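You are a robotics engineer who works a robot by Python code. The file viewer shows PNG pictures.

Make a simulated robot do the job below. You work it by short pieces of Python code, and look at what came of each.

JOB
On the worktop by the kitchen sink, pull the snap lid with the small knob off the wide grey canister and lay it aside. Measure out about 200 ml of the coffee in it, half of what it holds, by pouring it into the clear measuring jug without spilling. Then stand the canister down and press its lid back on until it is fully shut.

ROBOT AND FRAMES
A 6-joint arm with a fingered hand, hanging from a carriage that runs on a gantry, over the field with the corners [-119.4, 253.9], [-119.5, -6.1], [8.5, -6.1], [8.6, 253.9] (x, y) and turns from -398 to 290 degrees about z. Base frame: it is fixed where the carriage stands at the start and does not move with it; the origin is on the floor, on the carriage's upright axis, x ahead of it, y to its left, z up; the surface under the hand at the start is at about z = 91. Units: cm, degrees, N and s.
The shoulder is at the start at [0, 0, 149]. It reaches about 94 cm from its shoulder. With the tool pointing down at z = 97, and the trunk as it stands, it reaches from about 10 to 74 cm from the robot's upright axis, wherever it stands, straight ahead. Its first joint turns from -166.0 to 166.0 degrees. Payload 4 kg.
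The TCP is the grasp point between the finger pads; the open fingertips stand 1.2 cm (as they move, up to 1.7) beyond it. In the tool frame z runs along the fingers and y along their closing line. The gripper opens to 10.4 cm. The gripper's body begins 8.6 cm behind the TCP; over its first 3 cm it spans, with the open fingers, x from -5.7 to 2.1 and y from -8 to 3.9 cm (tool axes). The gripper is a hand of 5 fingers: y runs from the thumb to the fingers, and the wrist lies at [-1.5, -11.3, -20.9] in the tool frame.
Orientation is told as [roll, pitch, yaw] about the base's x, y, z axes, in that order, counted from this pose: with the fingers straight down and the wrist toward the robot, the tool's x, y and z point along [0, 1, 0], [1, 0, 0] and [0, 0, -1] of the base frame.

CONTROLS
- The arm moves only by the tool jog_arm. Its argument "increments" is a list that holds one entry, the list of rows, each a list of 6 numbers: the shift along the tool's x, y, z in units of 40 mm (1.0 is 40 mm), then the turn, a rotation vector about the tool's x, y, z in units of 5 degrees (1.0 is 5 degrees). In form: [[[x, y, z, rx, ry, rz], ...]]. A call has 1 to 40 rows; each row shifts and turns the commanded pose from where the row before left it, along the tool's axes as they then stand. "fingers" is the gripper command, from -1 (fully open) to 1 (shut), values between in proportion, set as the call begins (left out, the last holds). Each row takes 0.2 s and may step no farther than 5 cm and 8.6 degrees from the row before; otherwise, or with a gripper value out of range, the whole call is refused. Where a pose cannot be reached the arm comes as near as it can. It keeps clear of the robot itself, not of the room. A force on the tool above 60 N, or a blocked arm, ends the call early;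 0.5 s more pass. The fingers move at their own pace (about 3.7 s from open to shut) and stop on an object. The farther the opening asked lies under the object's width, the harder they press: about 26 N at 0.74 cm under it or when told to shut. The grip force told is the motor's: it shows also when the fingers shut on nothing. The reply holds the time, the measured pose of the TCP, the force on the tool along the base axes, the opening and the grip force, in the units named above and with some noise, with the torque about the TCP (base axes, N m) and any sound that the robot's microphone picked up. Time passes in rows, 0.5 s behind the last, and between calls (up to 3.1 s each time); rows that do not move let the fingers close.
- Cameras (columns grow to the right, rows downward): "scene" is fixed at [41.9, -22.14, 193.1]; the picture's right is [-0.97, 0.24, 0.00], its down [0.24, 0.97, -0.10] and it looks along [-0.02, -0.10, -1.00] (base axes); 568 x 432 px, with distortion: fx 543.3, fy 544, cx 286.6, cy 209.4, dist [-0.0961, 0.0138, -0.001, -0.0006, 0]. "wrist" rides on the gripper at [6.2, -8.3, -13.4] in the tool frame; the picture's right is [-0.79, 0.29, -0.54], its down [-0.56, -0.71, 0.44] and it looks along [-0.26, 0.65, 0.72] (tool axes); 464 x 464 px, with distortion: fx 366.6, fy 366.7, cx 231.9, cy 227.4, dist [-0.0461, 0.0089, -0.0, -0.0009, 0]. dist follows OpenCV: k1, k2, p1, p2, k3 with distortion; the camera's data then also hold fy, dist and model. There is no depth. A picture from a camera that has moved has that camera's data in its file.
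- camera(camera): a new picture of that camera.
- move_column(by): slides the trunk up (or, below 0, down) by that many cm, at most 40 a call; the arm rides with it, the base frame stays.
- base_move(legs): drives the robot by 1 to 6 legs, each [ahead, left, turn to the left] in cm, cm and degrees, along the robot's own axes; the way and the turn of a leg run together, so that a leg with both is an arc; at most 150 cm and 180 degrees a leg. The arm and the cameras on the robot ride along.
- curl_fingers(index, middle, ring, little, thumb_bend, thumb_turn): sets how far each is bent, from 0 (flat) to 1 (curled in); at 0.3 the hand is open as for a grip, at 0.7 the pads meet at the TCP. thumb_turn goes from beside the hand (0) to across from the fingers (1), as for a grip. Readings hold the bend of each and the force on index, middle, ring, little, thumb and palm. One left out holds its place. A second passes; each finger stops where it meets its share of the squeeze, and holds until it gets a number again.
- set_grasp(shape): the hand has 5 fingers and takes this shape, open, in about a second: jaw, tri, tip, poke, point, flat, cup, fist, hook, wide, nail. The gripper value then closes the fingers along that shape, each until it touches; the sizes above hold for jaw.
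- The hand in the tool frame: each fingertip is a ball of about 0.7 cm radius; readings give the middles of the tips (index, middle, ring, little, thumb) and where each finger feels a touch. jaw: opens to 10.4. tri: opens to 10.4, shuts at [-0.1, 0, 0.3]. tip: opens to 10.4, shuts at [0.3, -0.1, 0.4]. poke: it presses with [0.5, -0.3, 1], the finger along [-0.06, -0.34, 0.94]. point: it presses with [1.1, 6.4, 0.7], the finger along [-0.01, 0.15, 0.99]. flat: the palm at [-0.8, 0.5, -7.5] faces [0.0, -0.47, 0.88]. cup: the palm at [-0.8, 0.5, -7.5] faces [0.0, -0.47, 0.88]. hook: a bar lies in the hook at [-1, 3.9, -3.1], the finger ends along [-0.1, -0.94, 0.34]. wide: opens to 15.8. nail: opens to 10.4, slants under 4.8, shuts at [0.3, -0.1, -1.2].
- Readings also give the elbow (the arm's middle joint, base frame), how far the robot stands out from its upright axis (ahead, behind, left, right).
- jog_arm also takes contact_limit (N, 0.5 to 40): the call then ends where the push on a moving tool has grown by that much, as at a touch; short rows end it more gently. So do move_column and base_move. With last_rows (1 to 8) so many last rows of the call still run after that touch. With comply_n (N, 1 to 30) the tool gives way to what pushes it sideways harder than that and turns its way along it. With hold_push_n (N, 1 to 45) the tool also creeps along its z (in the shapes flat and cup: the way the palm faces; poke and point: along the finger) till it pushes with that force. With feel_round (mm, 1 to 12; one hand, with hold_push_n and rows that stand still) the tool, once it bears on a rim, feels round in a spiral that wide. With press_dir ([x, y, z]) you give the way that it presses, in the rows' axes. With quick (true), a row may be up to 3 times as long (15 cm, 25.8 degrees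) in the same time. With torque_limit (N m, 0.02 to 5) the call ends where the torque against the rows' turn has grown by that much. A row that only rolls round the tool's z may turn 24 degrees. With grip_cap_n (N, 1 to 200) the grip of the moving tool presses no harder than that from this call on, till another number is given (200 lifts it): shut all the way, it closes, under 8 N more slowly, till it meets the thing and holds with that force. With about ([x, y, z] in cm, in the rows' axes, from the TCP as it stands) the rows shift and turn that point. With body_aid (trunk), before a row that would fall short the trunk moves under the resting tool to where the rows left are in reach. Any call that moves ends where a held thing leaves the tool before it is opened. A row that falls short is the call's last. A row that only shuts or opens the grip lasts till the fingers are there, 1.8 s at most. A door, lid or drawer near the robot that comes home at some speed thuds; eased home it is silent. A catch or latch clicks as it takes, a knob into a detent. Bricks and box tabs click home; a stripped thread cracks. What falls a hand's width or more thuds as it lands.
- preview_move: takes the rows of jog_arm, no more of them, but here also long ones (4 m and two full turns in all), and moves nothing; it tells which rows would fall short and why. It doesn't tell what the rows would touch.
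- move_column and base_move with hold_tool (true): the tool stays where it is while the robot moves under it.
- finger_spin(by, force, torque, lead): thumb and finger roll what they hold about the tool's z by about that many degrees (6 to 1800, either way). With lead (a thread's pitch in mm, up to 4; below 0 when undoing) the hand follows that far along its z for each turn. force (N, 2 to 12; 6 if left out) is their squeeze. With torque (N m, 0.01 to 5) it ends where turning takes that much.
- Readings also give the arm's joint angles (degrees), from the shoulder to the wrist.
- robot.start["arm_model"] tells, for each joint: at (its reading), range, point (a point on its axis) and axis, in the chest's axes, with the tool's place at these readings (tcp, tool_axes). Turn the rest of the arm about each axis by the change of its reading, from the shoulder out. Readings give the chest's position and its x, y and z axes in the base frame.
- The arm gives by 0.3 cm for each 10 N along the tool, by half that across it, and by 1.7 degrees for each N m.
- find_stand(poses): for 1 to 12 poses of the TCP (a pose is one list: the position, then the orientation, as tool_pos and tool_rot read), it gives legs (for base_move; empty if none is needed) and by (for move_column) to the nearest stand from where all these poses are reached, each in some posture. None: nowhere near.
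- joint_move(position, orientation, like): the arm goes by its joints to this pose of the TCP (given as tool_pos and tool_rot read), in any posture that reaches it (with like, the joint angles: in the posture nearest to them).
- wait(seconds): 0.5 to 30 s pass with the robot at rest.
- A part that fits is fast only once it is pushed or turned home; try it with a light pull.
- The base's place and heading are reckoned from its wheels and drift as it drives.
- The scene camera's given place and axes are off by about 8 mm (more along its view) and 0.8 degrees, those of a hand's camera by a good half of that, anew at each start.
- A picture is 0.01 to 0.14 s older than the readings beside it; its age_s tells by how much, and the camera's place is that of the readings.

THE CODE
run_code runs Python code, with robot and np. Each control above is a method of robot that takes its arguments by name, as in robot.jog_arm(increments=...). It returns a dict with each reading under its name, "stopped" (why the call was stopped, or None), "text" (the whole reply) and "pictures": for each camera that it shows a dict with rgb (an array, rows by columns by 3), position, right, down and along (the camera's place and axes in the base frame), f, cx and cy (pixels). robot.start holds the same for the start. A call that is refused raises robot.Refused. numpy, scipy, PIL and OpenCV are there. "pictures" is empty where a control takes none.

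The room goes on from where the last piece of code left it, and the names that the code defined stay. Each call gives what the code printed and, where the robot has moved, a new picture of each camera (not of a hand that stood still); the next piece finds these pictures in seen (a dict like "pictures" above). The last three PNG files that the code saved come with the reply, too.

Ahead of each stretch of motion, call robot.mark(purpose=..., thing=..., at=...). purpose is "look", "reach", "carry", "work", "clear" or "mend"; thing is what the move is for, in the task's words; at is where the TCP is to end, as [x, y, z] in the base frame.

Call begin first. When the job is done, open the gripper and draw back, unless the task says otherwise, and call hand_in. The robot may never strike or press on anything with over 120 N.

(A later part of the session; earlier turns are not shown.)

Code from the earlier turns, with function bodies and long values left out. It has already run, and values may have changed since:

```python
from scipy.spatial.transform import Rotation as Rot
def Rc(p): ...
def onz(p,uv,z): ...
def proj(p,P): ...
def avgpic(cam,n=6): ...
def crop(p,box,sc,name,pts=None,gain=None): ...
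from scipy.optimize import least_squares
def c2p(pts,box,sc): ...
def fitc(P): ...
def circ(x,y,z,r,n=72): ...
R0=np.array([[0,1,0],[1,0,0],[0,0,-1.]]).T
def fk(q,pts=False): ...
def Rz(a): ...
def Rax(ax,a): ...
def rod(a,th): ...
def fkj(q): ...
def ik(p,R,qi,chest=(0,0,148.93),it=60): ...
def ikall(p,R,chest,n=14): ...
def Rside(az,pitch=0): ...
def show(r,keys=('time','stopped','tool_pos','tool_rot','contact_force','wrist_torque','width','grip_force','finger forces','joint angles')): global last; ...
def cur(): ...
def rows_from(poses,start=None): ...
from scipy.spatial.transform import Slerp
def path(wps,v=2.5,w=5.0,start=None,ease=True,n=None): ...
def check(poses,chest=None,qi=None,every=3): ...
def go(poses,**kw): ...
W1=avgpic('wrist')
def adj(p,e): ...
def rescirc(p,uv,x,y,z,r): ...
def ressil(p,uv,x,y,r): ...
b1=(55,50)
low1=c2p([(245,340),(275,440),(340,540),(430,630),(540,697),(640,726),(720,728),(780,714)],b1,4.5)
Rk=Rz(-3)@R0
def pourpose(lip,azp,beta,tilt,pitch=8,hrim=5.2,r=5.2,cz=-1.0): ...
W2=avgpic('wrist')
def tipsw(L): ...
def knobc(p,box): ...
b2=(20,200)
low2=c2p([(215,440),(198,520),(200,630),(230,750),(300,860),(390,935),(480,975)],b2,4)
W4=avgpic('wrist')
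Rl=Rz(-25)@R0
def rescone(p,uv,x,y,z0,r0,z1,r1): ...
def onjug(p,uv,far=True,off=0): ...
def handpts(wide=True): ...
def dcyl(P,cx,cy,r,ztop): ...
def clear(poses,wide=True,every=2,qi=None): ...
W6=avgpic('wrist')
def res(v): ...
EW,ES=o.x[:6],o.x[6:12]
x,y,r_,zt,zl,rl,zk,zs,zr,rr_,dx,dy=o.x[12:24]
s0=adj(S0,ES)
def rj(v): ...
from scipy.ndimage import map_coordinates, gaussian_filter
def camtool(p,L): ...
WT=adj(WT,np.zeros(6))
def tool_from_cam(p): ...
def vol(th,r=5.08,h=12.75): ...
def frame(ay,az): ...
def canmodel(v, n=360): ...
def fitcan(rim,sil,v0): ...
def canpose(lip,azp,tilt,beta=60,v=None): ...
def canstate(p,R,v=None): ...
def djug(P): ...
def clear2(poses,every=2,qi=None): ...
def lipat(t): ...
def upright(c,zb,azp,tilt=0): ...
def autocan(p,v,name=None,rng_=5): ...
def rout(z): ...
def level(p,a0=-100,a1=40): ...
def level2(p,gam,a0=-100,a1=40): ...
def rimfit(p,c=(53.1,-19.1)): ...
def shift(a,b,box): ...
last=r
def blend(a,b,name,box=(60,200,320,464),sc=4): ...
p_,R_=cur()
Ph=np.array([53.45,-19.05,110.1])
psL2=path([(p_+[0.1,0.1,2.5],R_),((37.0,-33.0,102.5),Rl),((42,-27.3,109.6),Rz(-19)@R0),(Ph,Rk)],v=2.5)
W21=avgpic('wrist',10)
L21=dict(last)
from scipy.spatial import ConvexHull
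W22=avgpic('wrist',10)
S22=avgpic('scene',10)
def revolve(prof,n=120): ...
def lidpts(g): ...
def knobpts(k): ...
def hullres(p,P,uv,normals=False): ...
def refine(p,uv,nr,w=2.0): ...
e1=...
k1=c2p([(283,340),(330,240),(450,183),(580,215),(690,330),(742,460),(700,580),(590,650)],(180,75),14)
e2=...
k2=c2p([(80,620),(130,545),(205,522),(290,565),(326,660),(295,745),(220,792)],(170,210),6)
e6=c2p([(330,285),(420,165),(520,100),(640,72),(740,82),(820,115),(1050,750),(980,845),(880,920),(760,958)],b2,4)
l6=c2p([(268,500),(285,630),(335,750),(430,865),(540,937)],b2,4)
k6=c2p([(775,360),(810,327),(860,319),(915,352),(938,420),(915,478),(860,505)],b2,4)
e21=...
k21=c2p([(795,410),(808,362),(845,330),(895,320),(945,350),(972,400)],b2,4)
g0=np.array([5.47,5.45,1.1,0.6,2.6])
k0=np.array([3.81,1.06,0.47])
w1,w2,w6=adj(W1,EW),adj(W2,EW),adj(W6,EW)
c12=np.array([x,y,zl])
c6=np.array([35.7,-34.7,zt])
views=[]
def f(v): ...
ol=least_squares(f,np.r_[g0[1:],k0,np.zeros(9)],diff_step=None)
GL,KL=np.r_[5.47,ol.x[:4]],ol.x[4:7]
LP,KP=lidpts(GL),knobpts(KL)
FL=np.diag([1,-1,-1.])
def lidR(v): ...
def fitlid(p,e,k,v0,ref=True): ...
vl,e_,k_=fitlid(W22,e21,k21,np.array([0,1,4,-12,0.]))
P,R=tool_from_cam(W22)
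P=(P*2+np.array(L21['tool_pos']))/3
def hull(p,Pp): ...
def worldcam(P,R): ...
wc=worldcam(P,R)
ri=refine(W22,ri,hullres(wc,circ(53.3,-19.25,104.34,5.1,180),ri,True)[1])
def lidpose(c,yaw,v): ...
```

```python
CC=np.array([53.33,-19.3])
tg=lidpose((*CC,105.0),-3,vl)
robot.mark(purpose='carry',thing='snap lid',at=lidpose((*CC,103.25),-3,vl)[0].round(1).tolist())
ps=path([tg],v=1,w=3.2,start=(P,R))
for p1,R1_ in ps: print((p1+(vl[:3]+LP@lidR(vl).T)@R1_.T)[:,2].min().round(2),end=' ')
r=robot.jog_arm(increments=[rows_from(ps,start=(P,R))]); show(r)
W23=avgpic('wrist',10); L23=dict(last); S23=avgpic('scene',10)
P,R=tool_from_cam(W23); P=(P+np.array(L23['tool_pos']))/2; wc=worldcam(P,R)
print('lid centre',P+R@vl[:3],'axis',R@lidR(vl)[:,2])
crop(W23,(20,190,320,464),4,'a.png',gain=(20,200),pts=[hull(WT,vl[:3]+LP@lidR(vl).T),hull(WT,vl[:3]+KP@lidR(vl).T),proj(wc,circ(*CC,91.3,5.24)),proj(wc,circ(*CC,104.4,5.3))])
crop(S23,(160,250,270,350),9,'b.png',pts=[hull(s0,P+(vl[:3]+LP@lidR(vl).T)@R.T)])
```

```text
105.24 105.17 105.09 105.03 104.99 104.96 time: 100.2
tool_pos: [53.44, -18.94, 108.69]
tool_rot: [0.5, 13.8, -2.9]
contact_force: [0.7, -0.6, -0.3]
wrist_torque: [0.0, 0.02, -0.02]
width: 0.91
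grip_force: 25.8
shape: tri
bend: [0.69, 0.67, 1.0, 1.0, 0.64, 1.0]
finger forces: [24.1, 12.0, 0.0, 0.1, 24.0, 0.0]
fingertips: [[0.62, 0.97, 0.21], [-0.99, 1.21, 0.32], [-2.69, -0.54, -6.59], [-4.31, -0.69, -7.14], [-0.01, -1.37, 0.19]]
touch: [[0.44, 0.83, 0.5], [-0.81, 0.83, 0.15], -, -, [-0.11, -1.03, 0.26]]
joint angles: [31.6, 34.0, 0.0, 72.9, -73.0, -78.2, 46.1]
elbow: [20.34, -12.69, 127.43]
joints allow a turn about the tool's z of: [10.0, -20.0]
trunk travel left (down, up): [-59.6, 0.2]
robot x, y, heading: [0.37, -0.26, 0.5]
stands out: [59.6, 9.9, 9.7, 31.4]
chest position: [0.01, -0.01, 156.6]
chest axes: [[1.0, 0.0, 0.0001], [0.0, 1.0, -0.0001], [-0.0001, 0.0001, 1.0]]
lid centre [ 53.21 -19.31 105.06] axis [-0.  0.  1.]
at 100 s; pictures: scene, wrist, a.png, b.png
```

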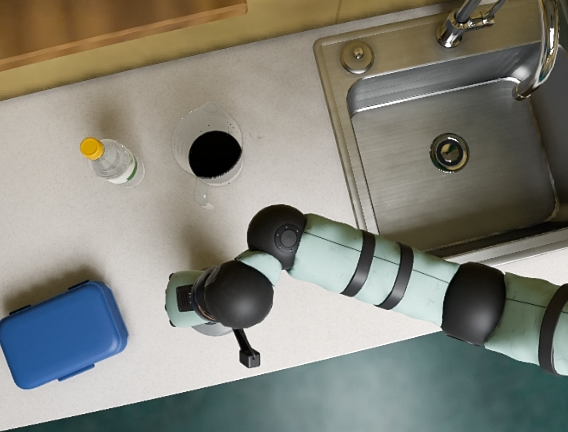

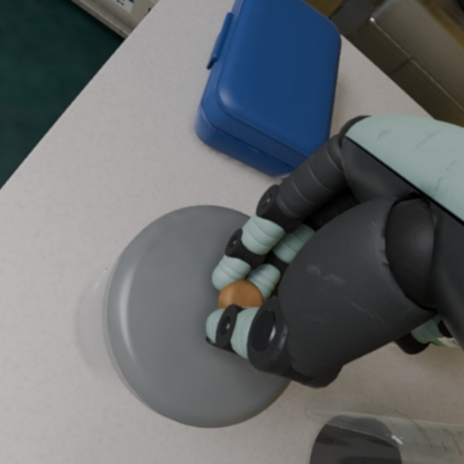

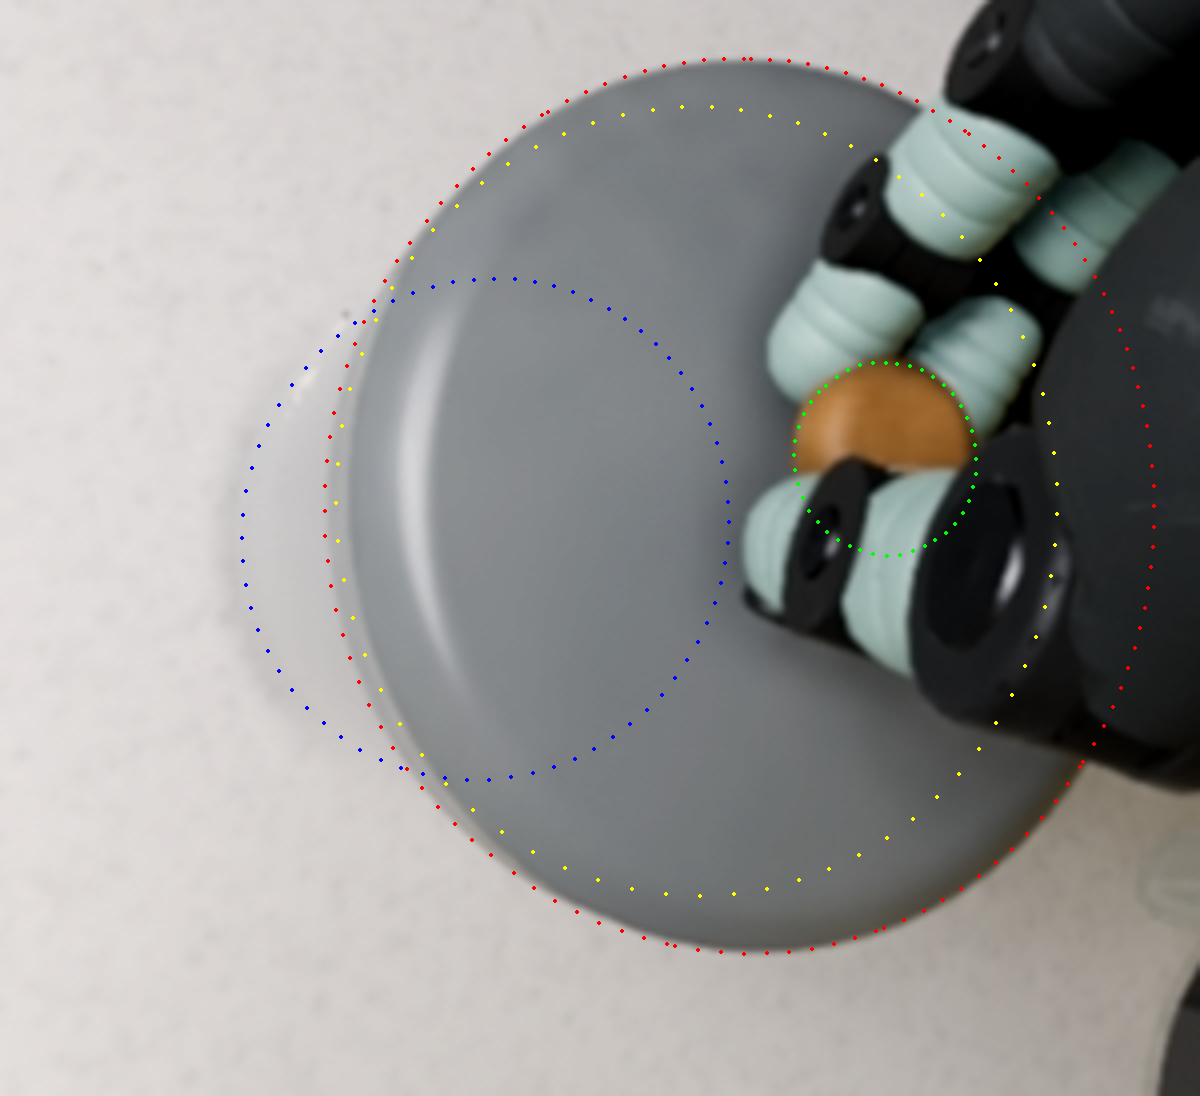

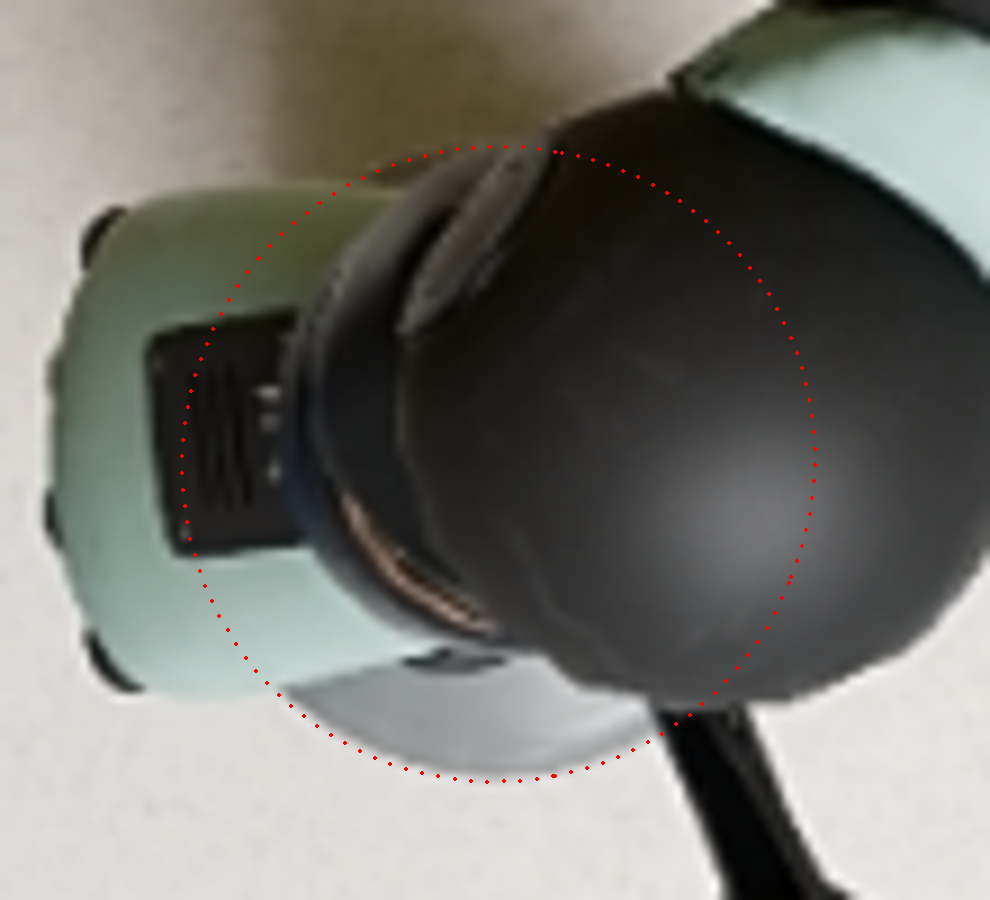

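```python
robot.mark(purpose='work',thing='snap lid',at=[53.5,-18.94,106.7])
p_,R_=cur()
dz=np.cumsum([0.25,0.25,0.2,0.2,0.2,0.2,0.15,0.15,0.1,0.1,0.1,0.1,0.1,0.1,0.1])
ps=[(p_+[0.08,0.0,-d],R_) for d in dz]
r=go(ps,contact_limit=8)
W24=avgpic('wrist',8); L24=dict(last)
P,R=tool_from_cam(W24); P=(P+np.array(L24['tool_pos']))/2; wc=worldcam(P,R)
print('lid centre',P+R@vl[:3],'axis',R@lidR(vl)[:,2])
crop(W24,(20,190,320,464),4,'a.png',gain=(20,200),pts=[hull(WT,vl[:3]+LP@lidR(vl).T),hull(WT,vl[:3]+KP@lidR(vl).T),proj(wc,circ(*CC,91.3,5.24)),hull(wc,LP+[*CC,zl])])
```

```text
time: 103.0
tool_pos: [53.57, -18.88, 107.04]
tool_rot: [0.6, 13.9, -2.9]
contact_force: [0.0, 0.2, 1.9]
wrist_torque: [0.05, 0.05, 0.05]
width: 0.84
grip_force: 26.2
shape: tri
bend: [0.7, 0.68, 1.0, 1.0, 0.64, 1.0]
finger forces: [30.9, 12.0, 0.1, 0.0, 22.8, 0.1]
fingertips: [[0.58, 0.78, 0.44], [-1.01, 1.03, 0.26], [-2.69, -0.54, -6.59], [-4.31, -0.69, -7.14], [0.16, -1.46, 0.36]]
touch: [[0.41, 0.75, 0.45], [-0.9, 0.84, 0.13], -, -, [-0.07, -0.99, 0.33]]
joint angles: [31.0, 31.8, 0.0, 72.8, -62.8, -77.4, 36.4]
elbow: [19.89, -11.63, 126.32]
joints allow a turn about the tool's z of: [0.0, -50.0]
trunk travel left (down, up): [-59.6, 0.2]
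robot x, y, heading: [0.37, -0.26, 0.5]
stands out: [59.7, 9.8, 9.7, 30.2]
chest position: [0.01, -0.01, 156.6]
chest axes: [[1.0, 0.0, 0.0001], [0.0, 1.0, 0.0], [-0.0001, 0.0, 1.0]]
heard: snap
stopped in row 12: the force on the tool changed by as much as was asked; the commanded pose now lies on the row's line, as far along as the tool got
lid centre [ 53.37 -19.32 103.43] axis [-0.  0.  1.]
at 103 s; pictures: scene, wrist, a.png
```

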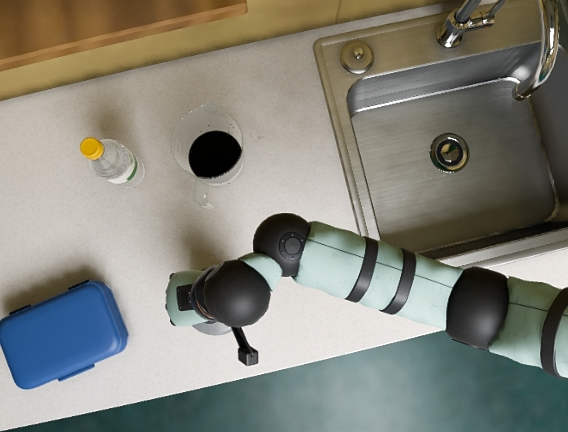

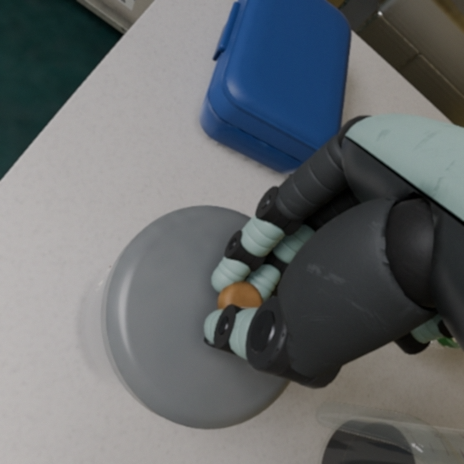

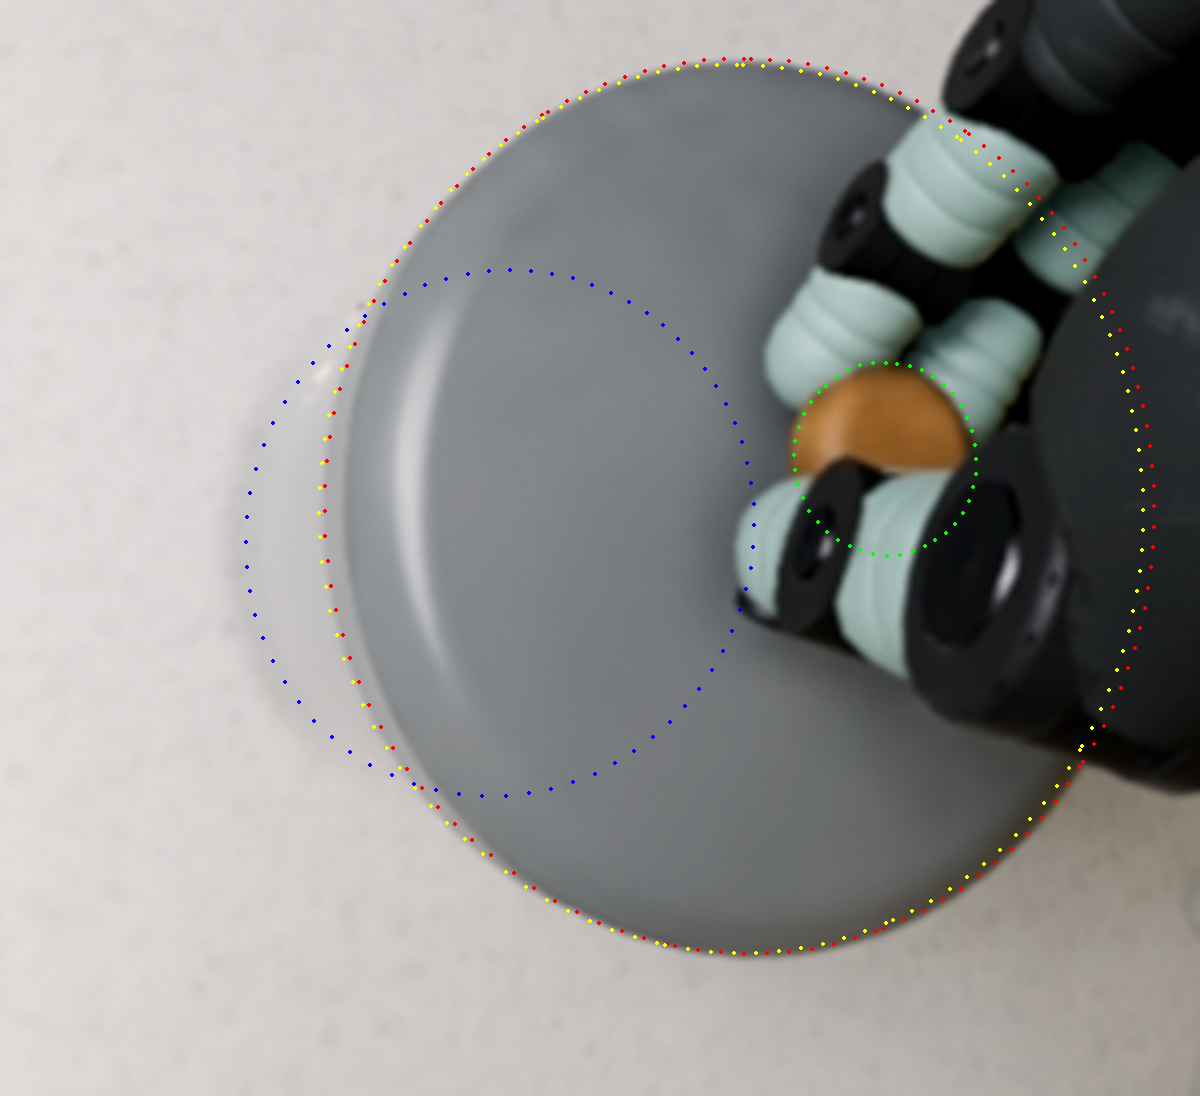

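```python
p_,R_=cur()
ps=[(p_+[0,0,-d],R_) for d in (0.15,0.3,0.42,0.5,0.5,0.5,0.5)]
r=go(ps)
W25=avgpic('wrist',8); L25=dict(last)
blend(W24,W25,'a.png',box=(60,190,320,464))
```

```text
time: 104.5
tool_pos: [53.81, -18.92, 107.0]
tool_rot: [0.6, 13.7, -2.8]
contact_force: [-3.4, 2.5, 13.0]
mean force: [-2.94, 2.14, 13.47]
wrist_torque: [0.07, 0.02, -0.03]
width: 0.95
grip_force: 25.9
shape: tri
bend: [0.7, 0.69, 1.0, 1.0, 0.63, 1.0]
finger forces: [27.6, 10.6, 0.0, 0.0, 27.6, 0.0]
fingertips: [[0.54, 0.73, 0.3], [-0.99, 1.01, 0.09], [-2.69, -0.54, -6.59], [-4.31, -0.69, -7.14], [0.1, -1.56, 0.27]]
touch: [[0.33, 0.75, 0.55], [-0.73, 0.76, -0.04], -, -, [-0.08, -1.27, 0.31]]
joint angles: [30.8, 31.5, 0.0, 72.9, -61.1, -77.3, 34.8]
elbow: [19.54, -11.77, 126.33]
joints allow a turn about the tool's z of: [0.0, -50.0]
trunk travel left (down, up): [-59.6, 0.2]
robot x, y, heading: [0.37, -0.26, 0.5]
stands out: [59.9, 9.8, 9.7, 30.0]
chest position: [0.02, -0.01, 156.6]
chest axes: [[1.0, 0.0, 0.0004], [0.0, 1.0, -0.0001], [-0.0004, 0.0001, 1.0]]
at 105 s; pictures: scene, wrist, a.png
```

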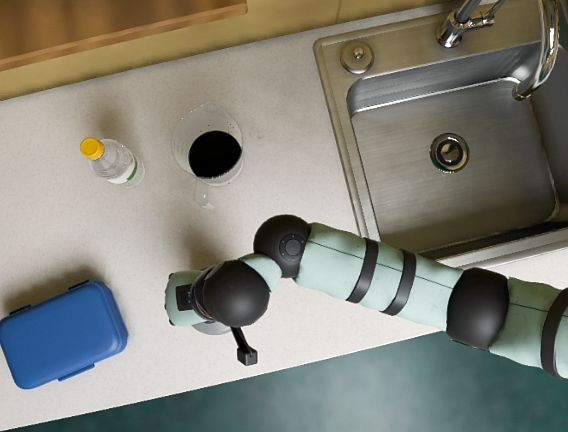

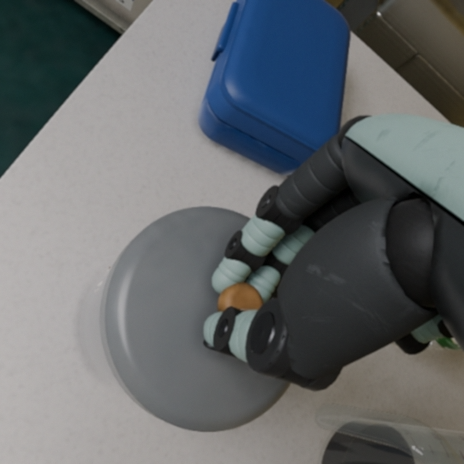

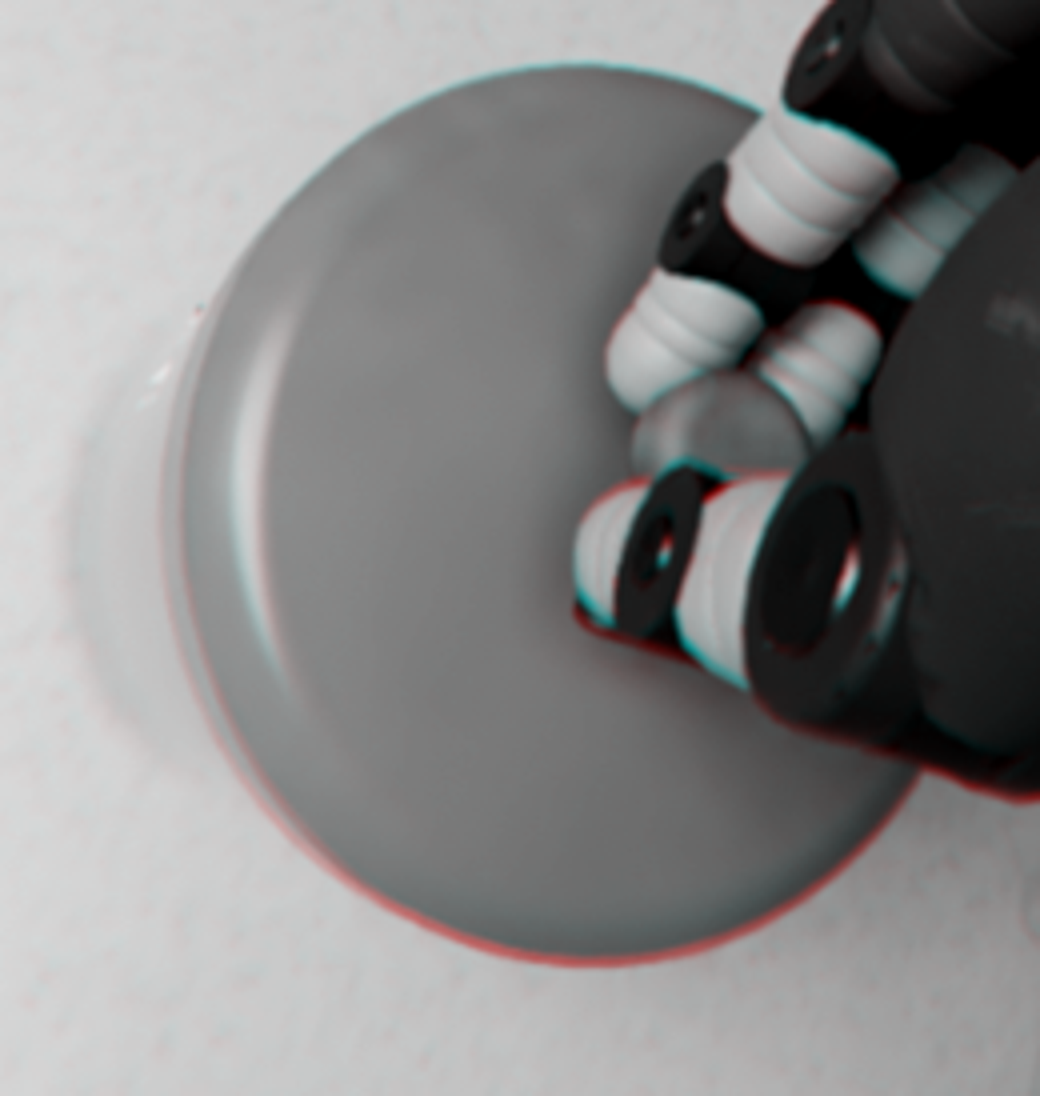

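```python
robot.mark(purpose='clear',thing='snap lid',at=[44,-22,109.5])
p_,R_=cur()
r=go([(p_+[0,0,d],R_) for d in (0.25,0.4,0.47,0.52,0.56,0.58)],fingers=0.66)
W26=avgpic('wrist',6); L26=dict(last)
crop(W26,(60,190,320,464),4,'a.png',gain=(20,200))
```

```text
time: 106.0
tool_pos: [53.38, -18.93, 107.02]
tool_rot: [0.5, 13.9, -2.7]
contact_force: [-0.9, 1.2, 0.7]
wrist_torque: [0.02, 0.01, -0.02]
width: 2.04
grip_force: 0.1
shape: tri
bend: [0.68, 0.65, 1.0, 1.0, 0.61, 1.0]
finger forces: [5.9, 1.2, 0.0, 0.0, 0.1, 0.0]
fingertips: [[0.54, 1.11, 0.3], [-0.99, 1.49, 0.28], [-2.69, -0.54, -6.59], [-4.31, -0.69, -7.14], [0.07, -2.02, 0.23]]
touch: [[0.5, 0.96, 0.65], [-0.96, 1.31, 0.4], -, -, -]
joint angles: [31.0, 31.7, 0.0, 73.1, -63.1, -77.6, 36.6]
elbow: [19.81, -11.88, 126.65]
joints allow a turn about the tool's z of: [0.0, -50.0]
trunk travel left (down, up): [-59.6, 0.2]
robot x, y, heading: [0.37, -0.26, 0.5]
stands out: [59.6, 9.8, 9.7, 30.2]
chest position: [-0.01, -0.01, 156.6]
chest axes: [[1.0, 0.0, -0.0001], [0.0, 1.0, 0.0], [0.0001, 0.0, 1.0]]
at 106 s; pictures: scene, wrist, a.png
```

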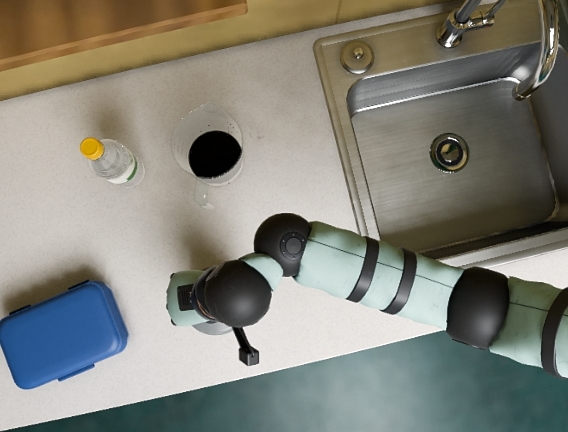

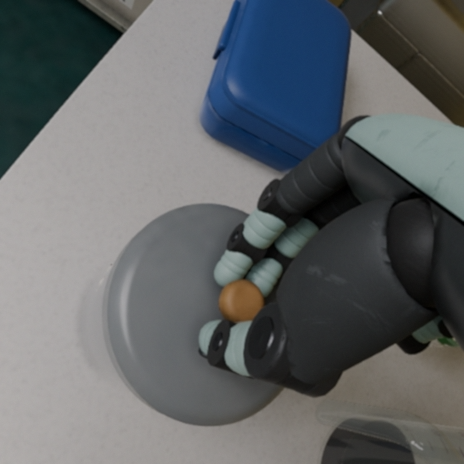

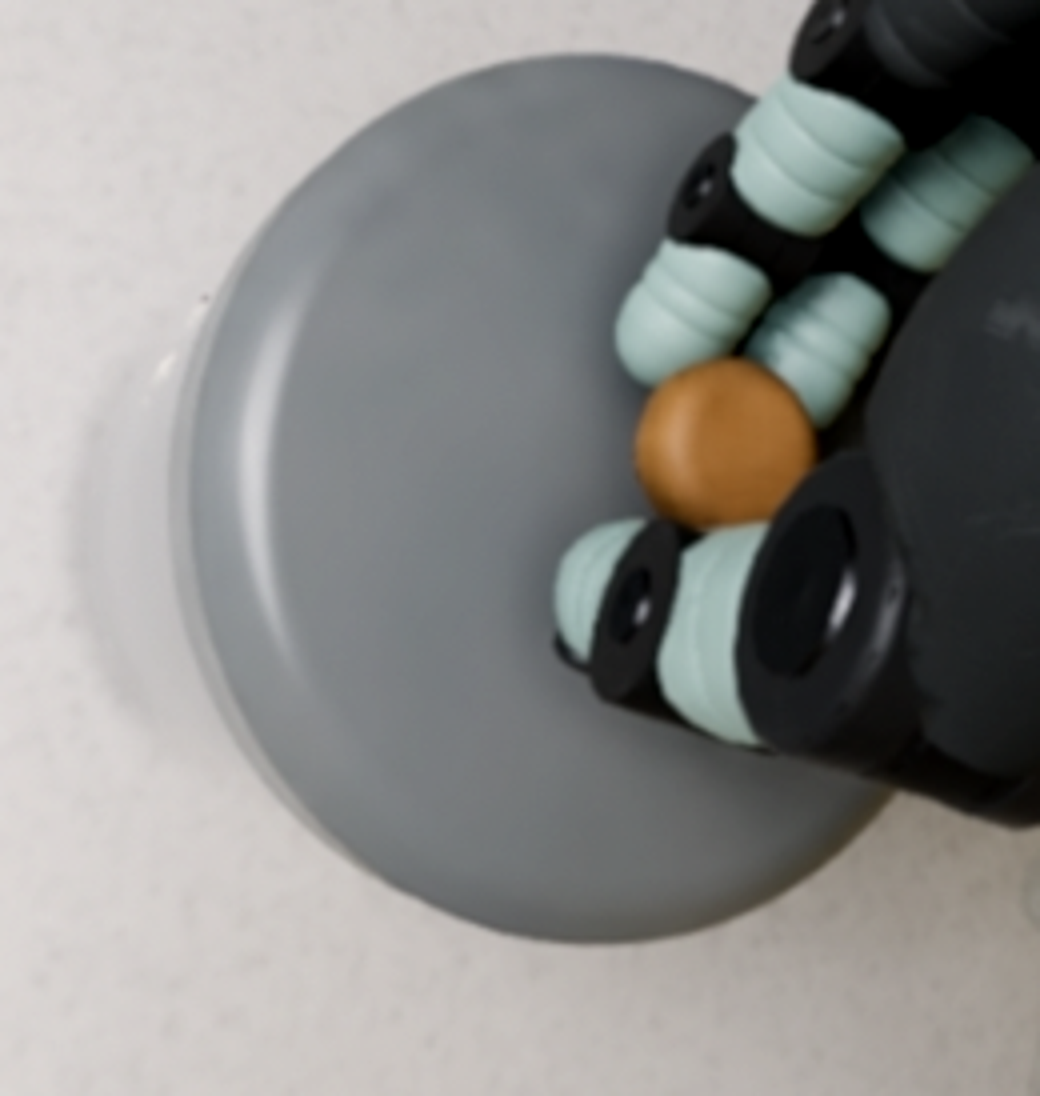

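```python
p_,R_=cur(); Re=Rz(-13)@R0
sl_=Slerp([0,1],Rot.from_matrix([R_,Rk]))
ps1=[(p_+[0,0,d],sl_(u).as_matrix()) for d,u in [(0.15,0.05),(0.32,0.13),(0.6,0.23),(1.05,0.36),(1.7,0.5),(2.4,0.65),(3.0,0.8)]]
ps2=path([((50.5,-20.3,110.6),Rz(-5)@R0),((43.0,-24.5,110.0),Re)],start=ps1[-1],v=2.2)
ps=ps1+ps2; check(ps,every=2)
pv=robot.preview_move(increments=[rows_from(ps)])['text']; print(pv)
if pv.startswith('every row'):
    robot.mark(purpose='clear',thing='snap lid',at=[43.0,-24.5,110.0])
    r=go(ps,fingers=-1)
    W27=avgpic('wrist',8); L27=dict(last); S27=avgpic('scene',10)
    P,R=tool_from_cam(W27); P=(P+np.array(L27['tool_pos']))/2; wc=worldcam(P,R)
    crop(W27,(0,50,290,320),4,'a.png',gain=(0,200),pts=[proj(wc,circ(*CC,91.3,5.24)),proj(wc,circ(*CC,zl,5.47)),hull(wc,LP+[*CC,zl]),hull(wc,KP+[*CC,zl])])
    crop(S27,(60,80,330,350),4,'b.png')
```

```text
0 [ 53.4 -18.9 107.2] [ 31.  31.   0.  74. -63. -77.  37.] err 0.0 sv 4.7 dq 1.0
2 [ 53.4 -18.9 107.6] [ 32.  30.   0.  77. -63. -76.  36.] err 0.0 sv 4.8 dq 2.0
4 [ 53.4 -18.9 108.7] [ 33.  28.   0.  82. -65. -74.  38.] err 0.0 sv 4.9 dq 2.0
6 [ 53.4 -18.9 110. ] [ 33.  26.   0.  87. -65. -72.  38.] err 0.0 sv 5.0 dq 2.0
8 [ 51.3 -19.9 110.5] [ 36.  23.   0.  92. -70. -71.  42.] err 0.0 sv 4.9 dq 3.0
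10 [ 48.1 -21.5 110.6] [ 41.  20.   0.  97. -76. -70.  48.] err 0.0 sv 4.6 dq 4.0
12 [ 45.  -23.3 110.4] [ 45.  18.   0. 101. -82. -70.  53.] err 0.0 sv 4.3 dq 2.0
14 [ 43.  -24.5 110. ] [ 48.  17.   0. 102. -83. -70.  54.] err 0.0 sv 4.2 dq 1.0
every row is in reach
fingertips at the last pose, as now bent (base frame): [[44.3, -24.2, 109.7], [44.3, -25.8, 109.7], [42.0, -27.0, 116.6], [41.4, -28.5, 117.1], [41.2, -23.9, 109.7]]
time: 109.4
tool_pos: [43.21, -24.51, 109.94]
tool_rot: [0.2, -0.3, -13.2]
contact_force: [0.0, -0.3, 0.6]
wrist_torque: [0.03, -0.02, 0.02]
width: 9.79
grip_force: 0.1
shape: tri
bend: [0.3, 0.3, 0.95, 0.96, 0.35, 0.98]
finger forces: [0.0, 0.0, 0.0, 0.1, 0.1, 0.0]
fingertips: [[1.08, 5.77, 0.31], [-1.08, 5.89, 0.48], [-2.6, -0.68, -5.47], [-4.22, -1.01, -6.24], [-0.05, -5.87, 0.11]]
joint angles: [47.9, 16.7, 0.0, 102.4, -82.3, -69.5, 53.0]
elbow: [9.85, -10.66, 121.77]
joints allow a turn about the tool's z of: [10.0, 0.0]
trunk travel left (down, up): [-59.6, 0.2]
robot x, y, heading: [0.37, -0.26, 0.5]
stands out: [50.5, 10.0, 10.0, 34.4]
chest position: [0.0, 0.0, 156.6]
chest axes: [[1.0, 0.0, -0.0001], [0.0, 1.0, 0.0001], [0.0001, -0.0001, 1.0]]
at 110 s; pictures: scene, wrist, a.png, b.png
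```

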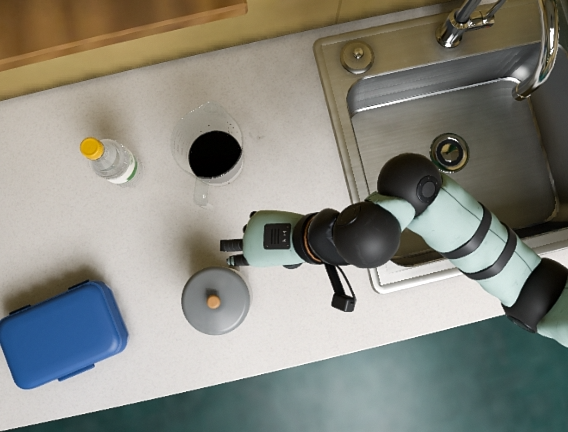

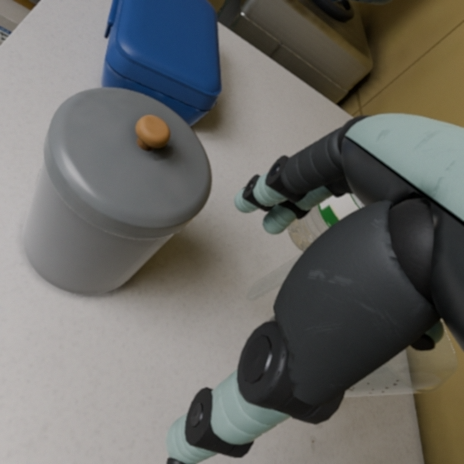

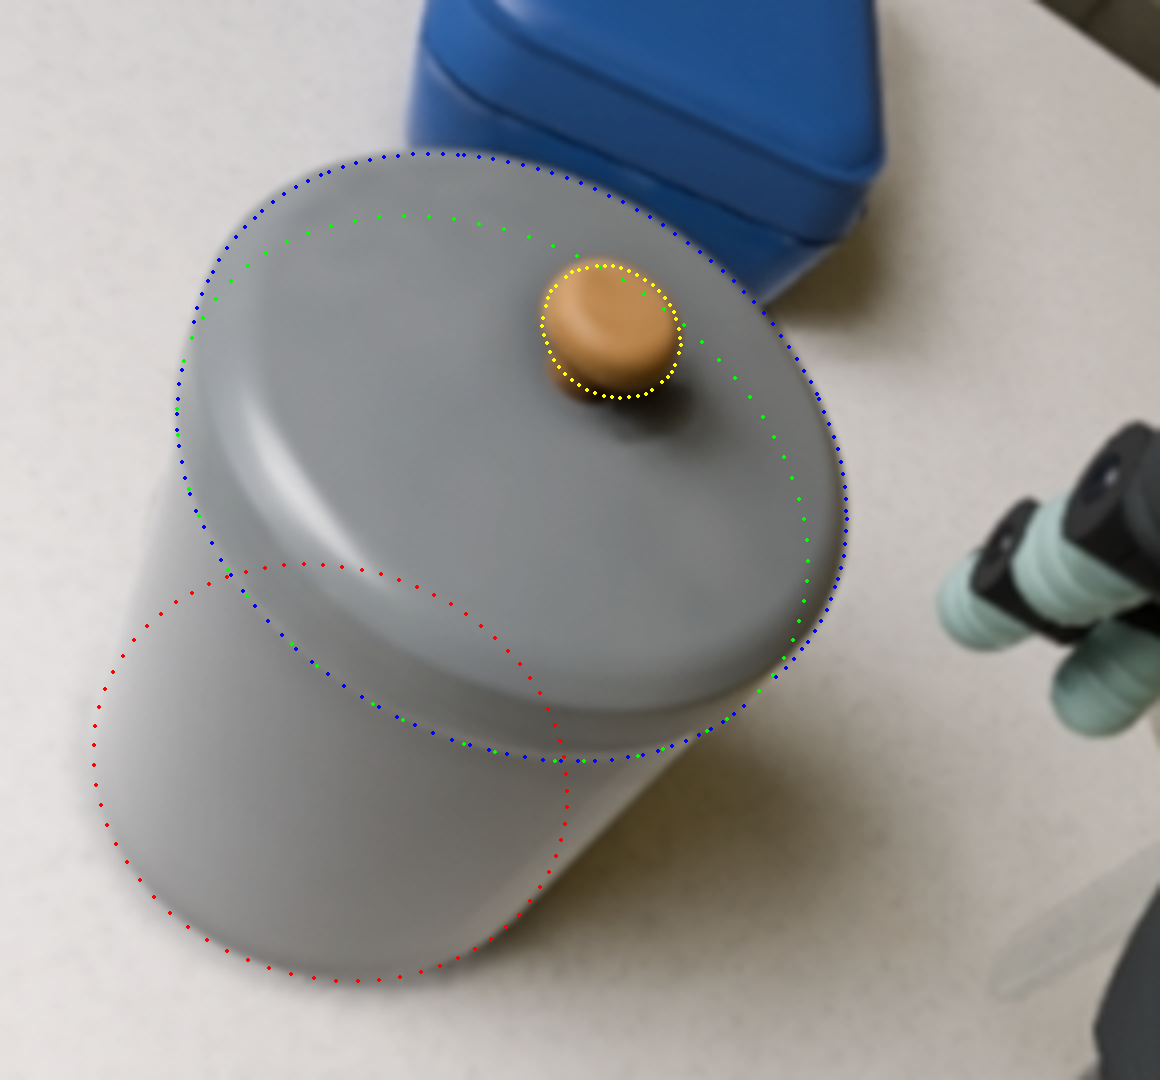

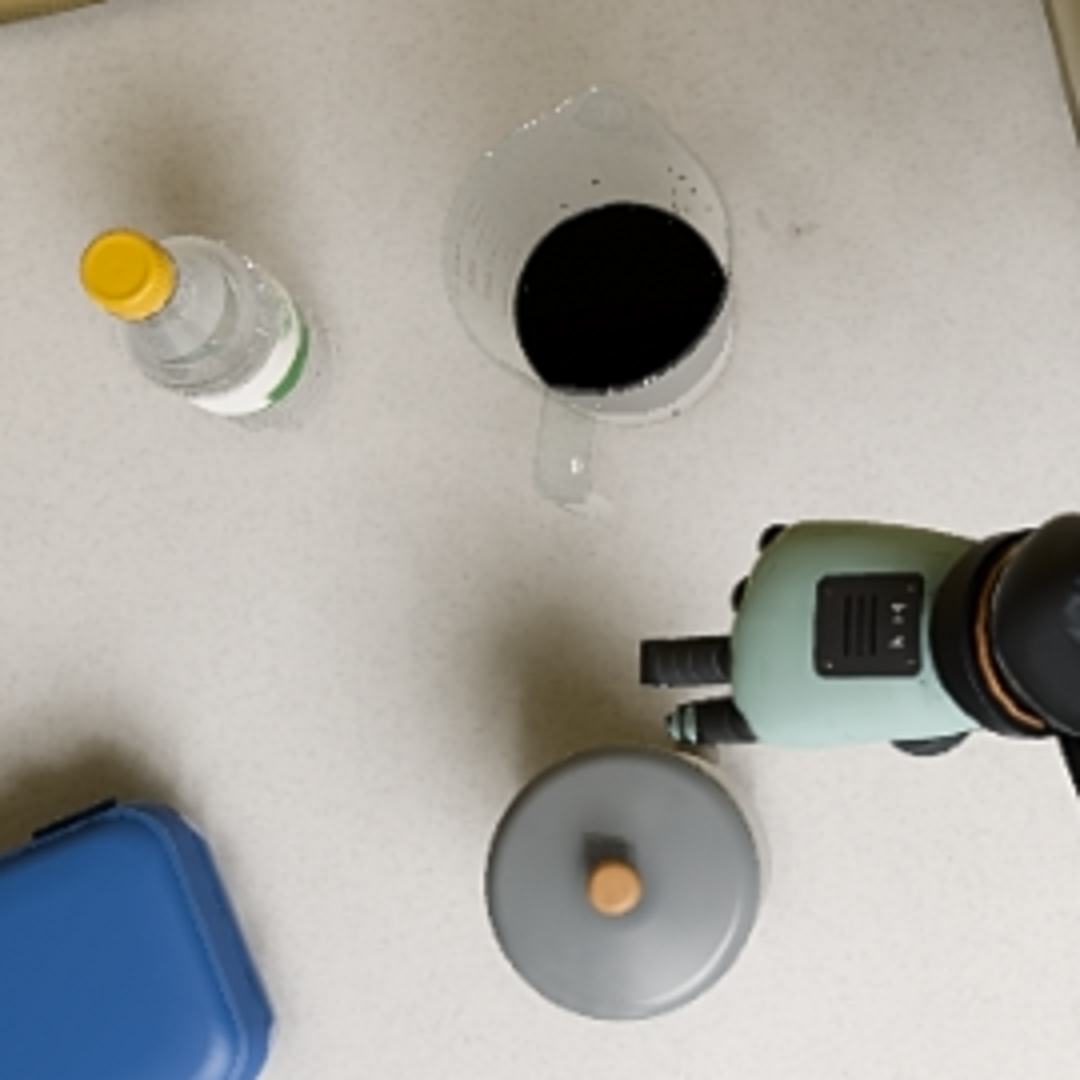

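Request:
hand_in()

```text
Handed in.
```

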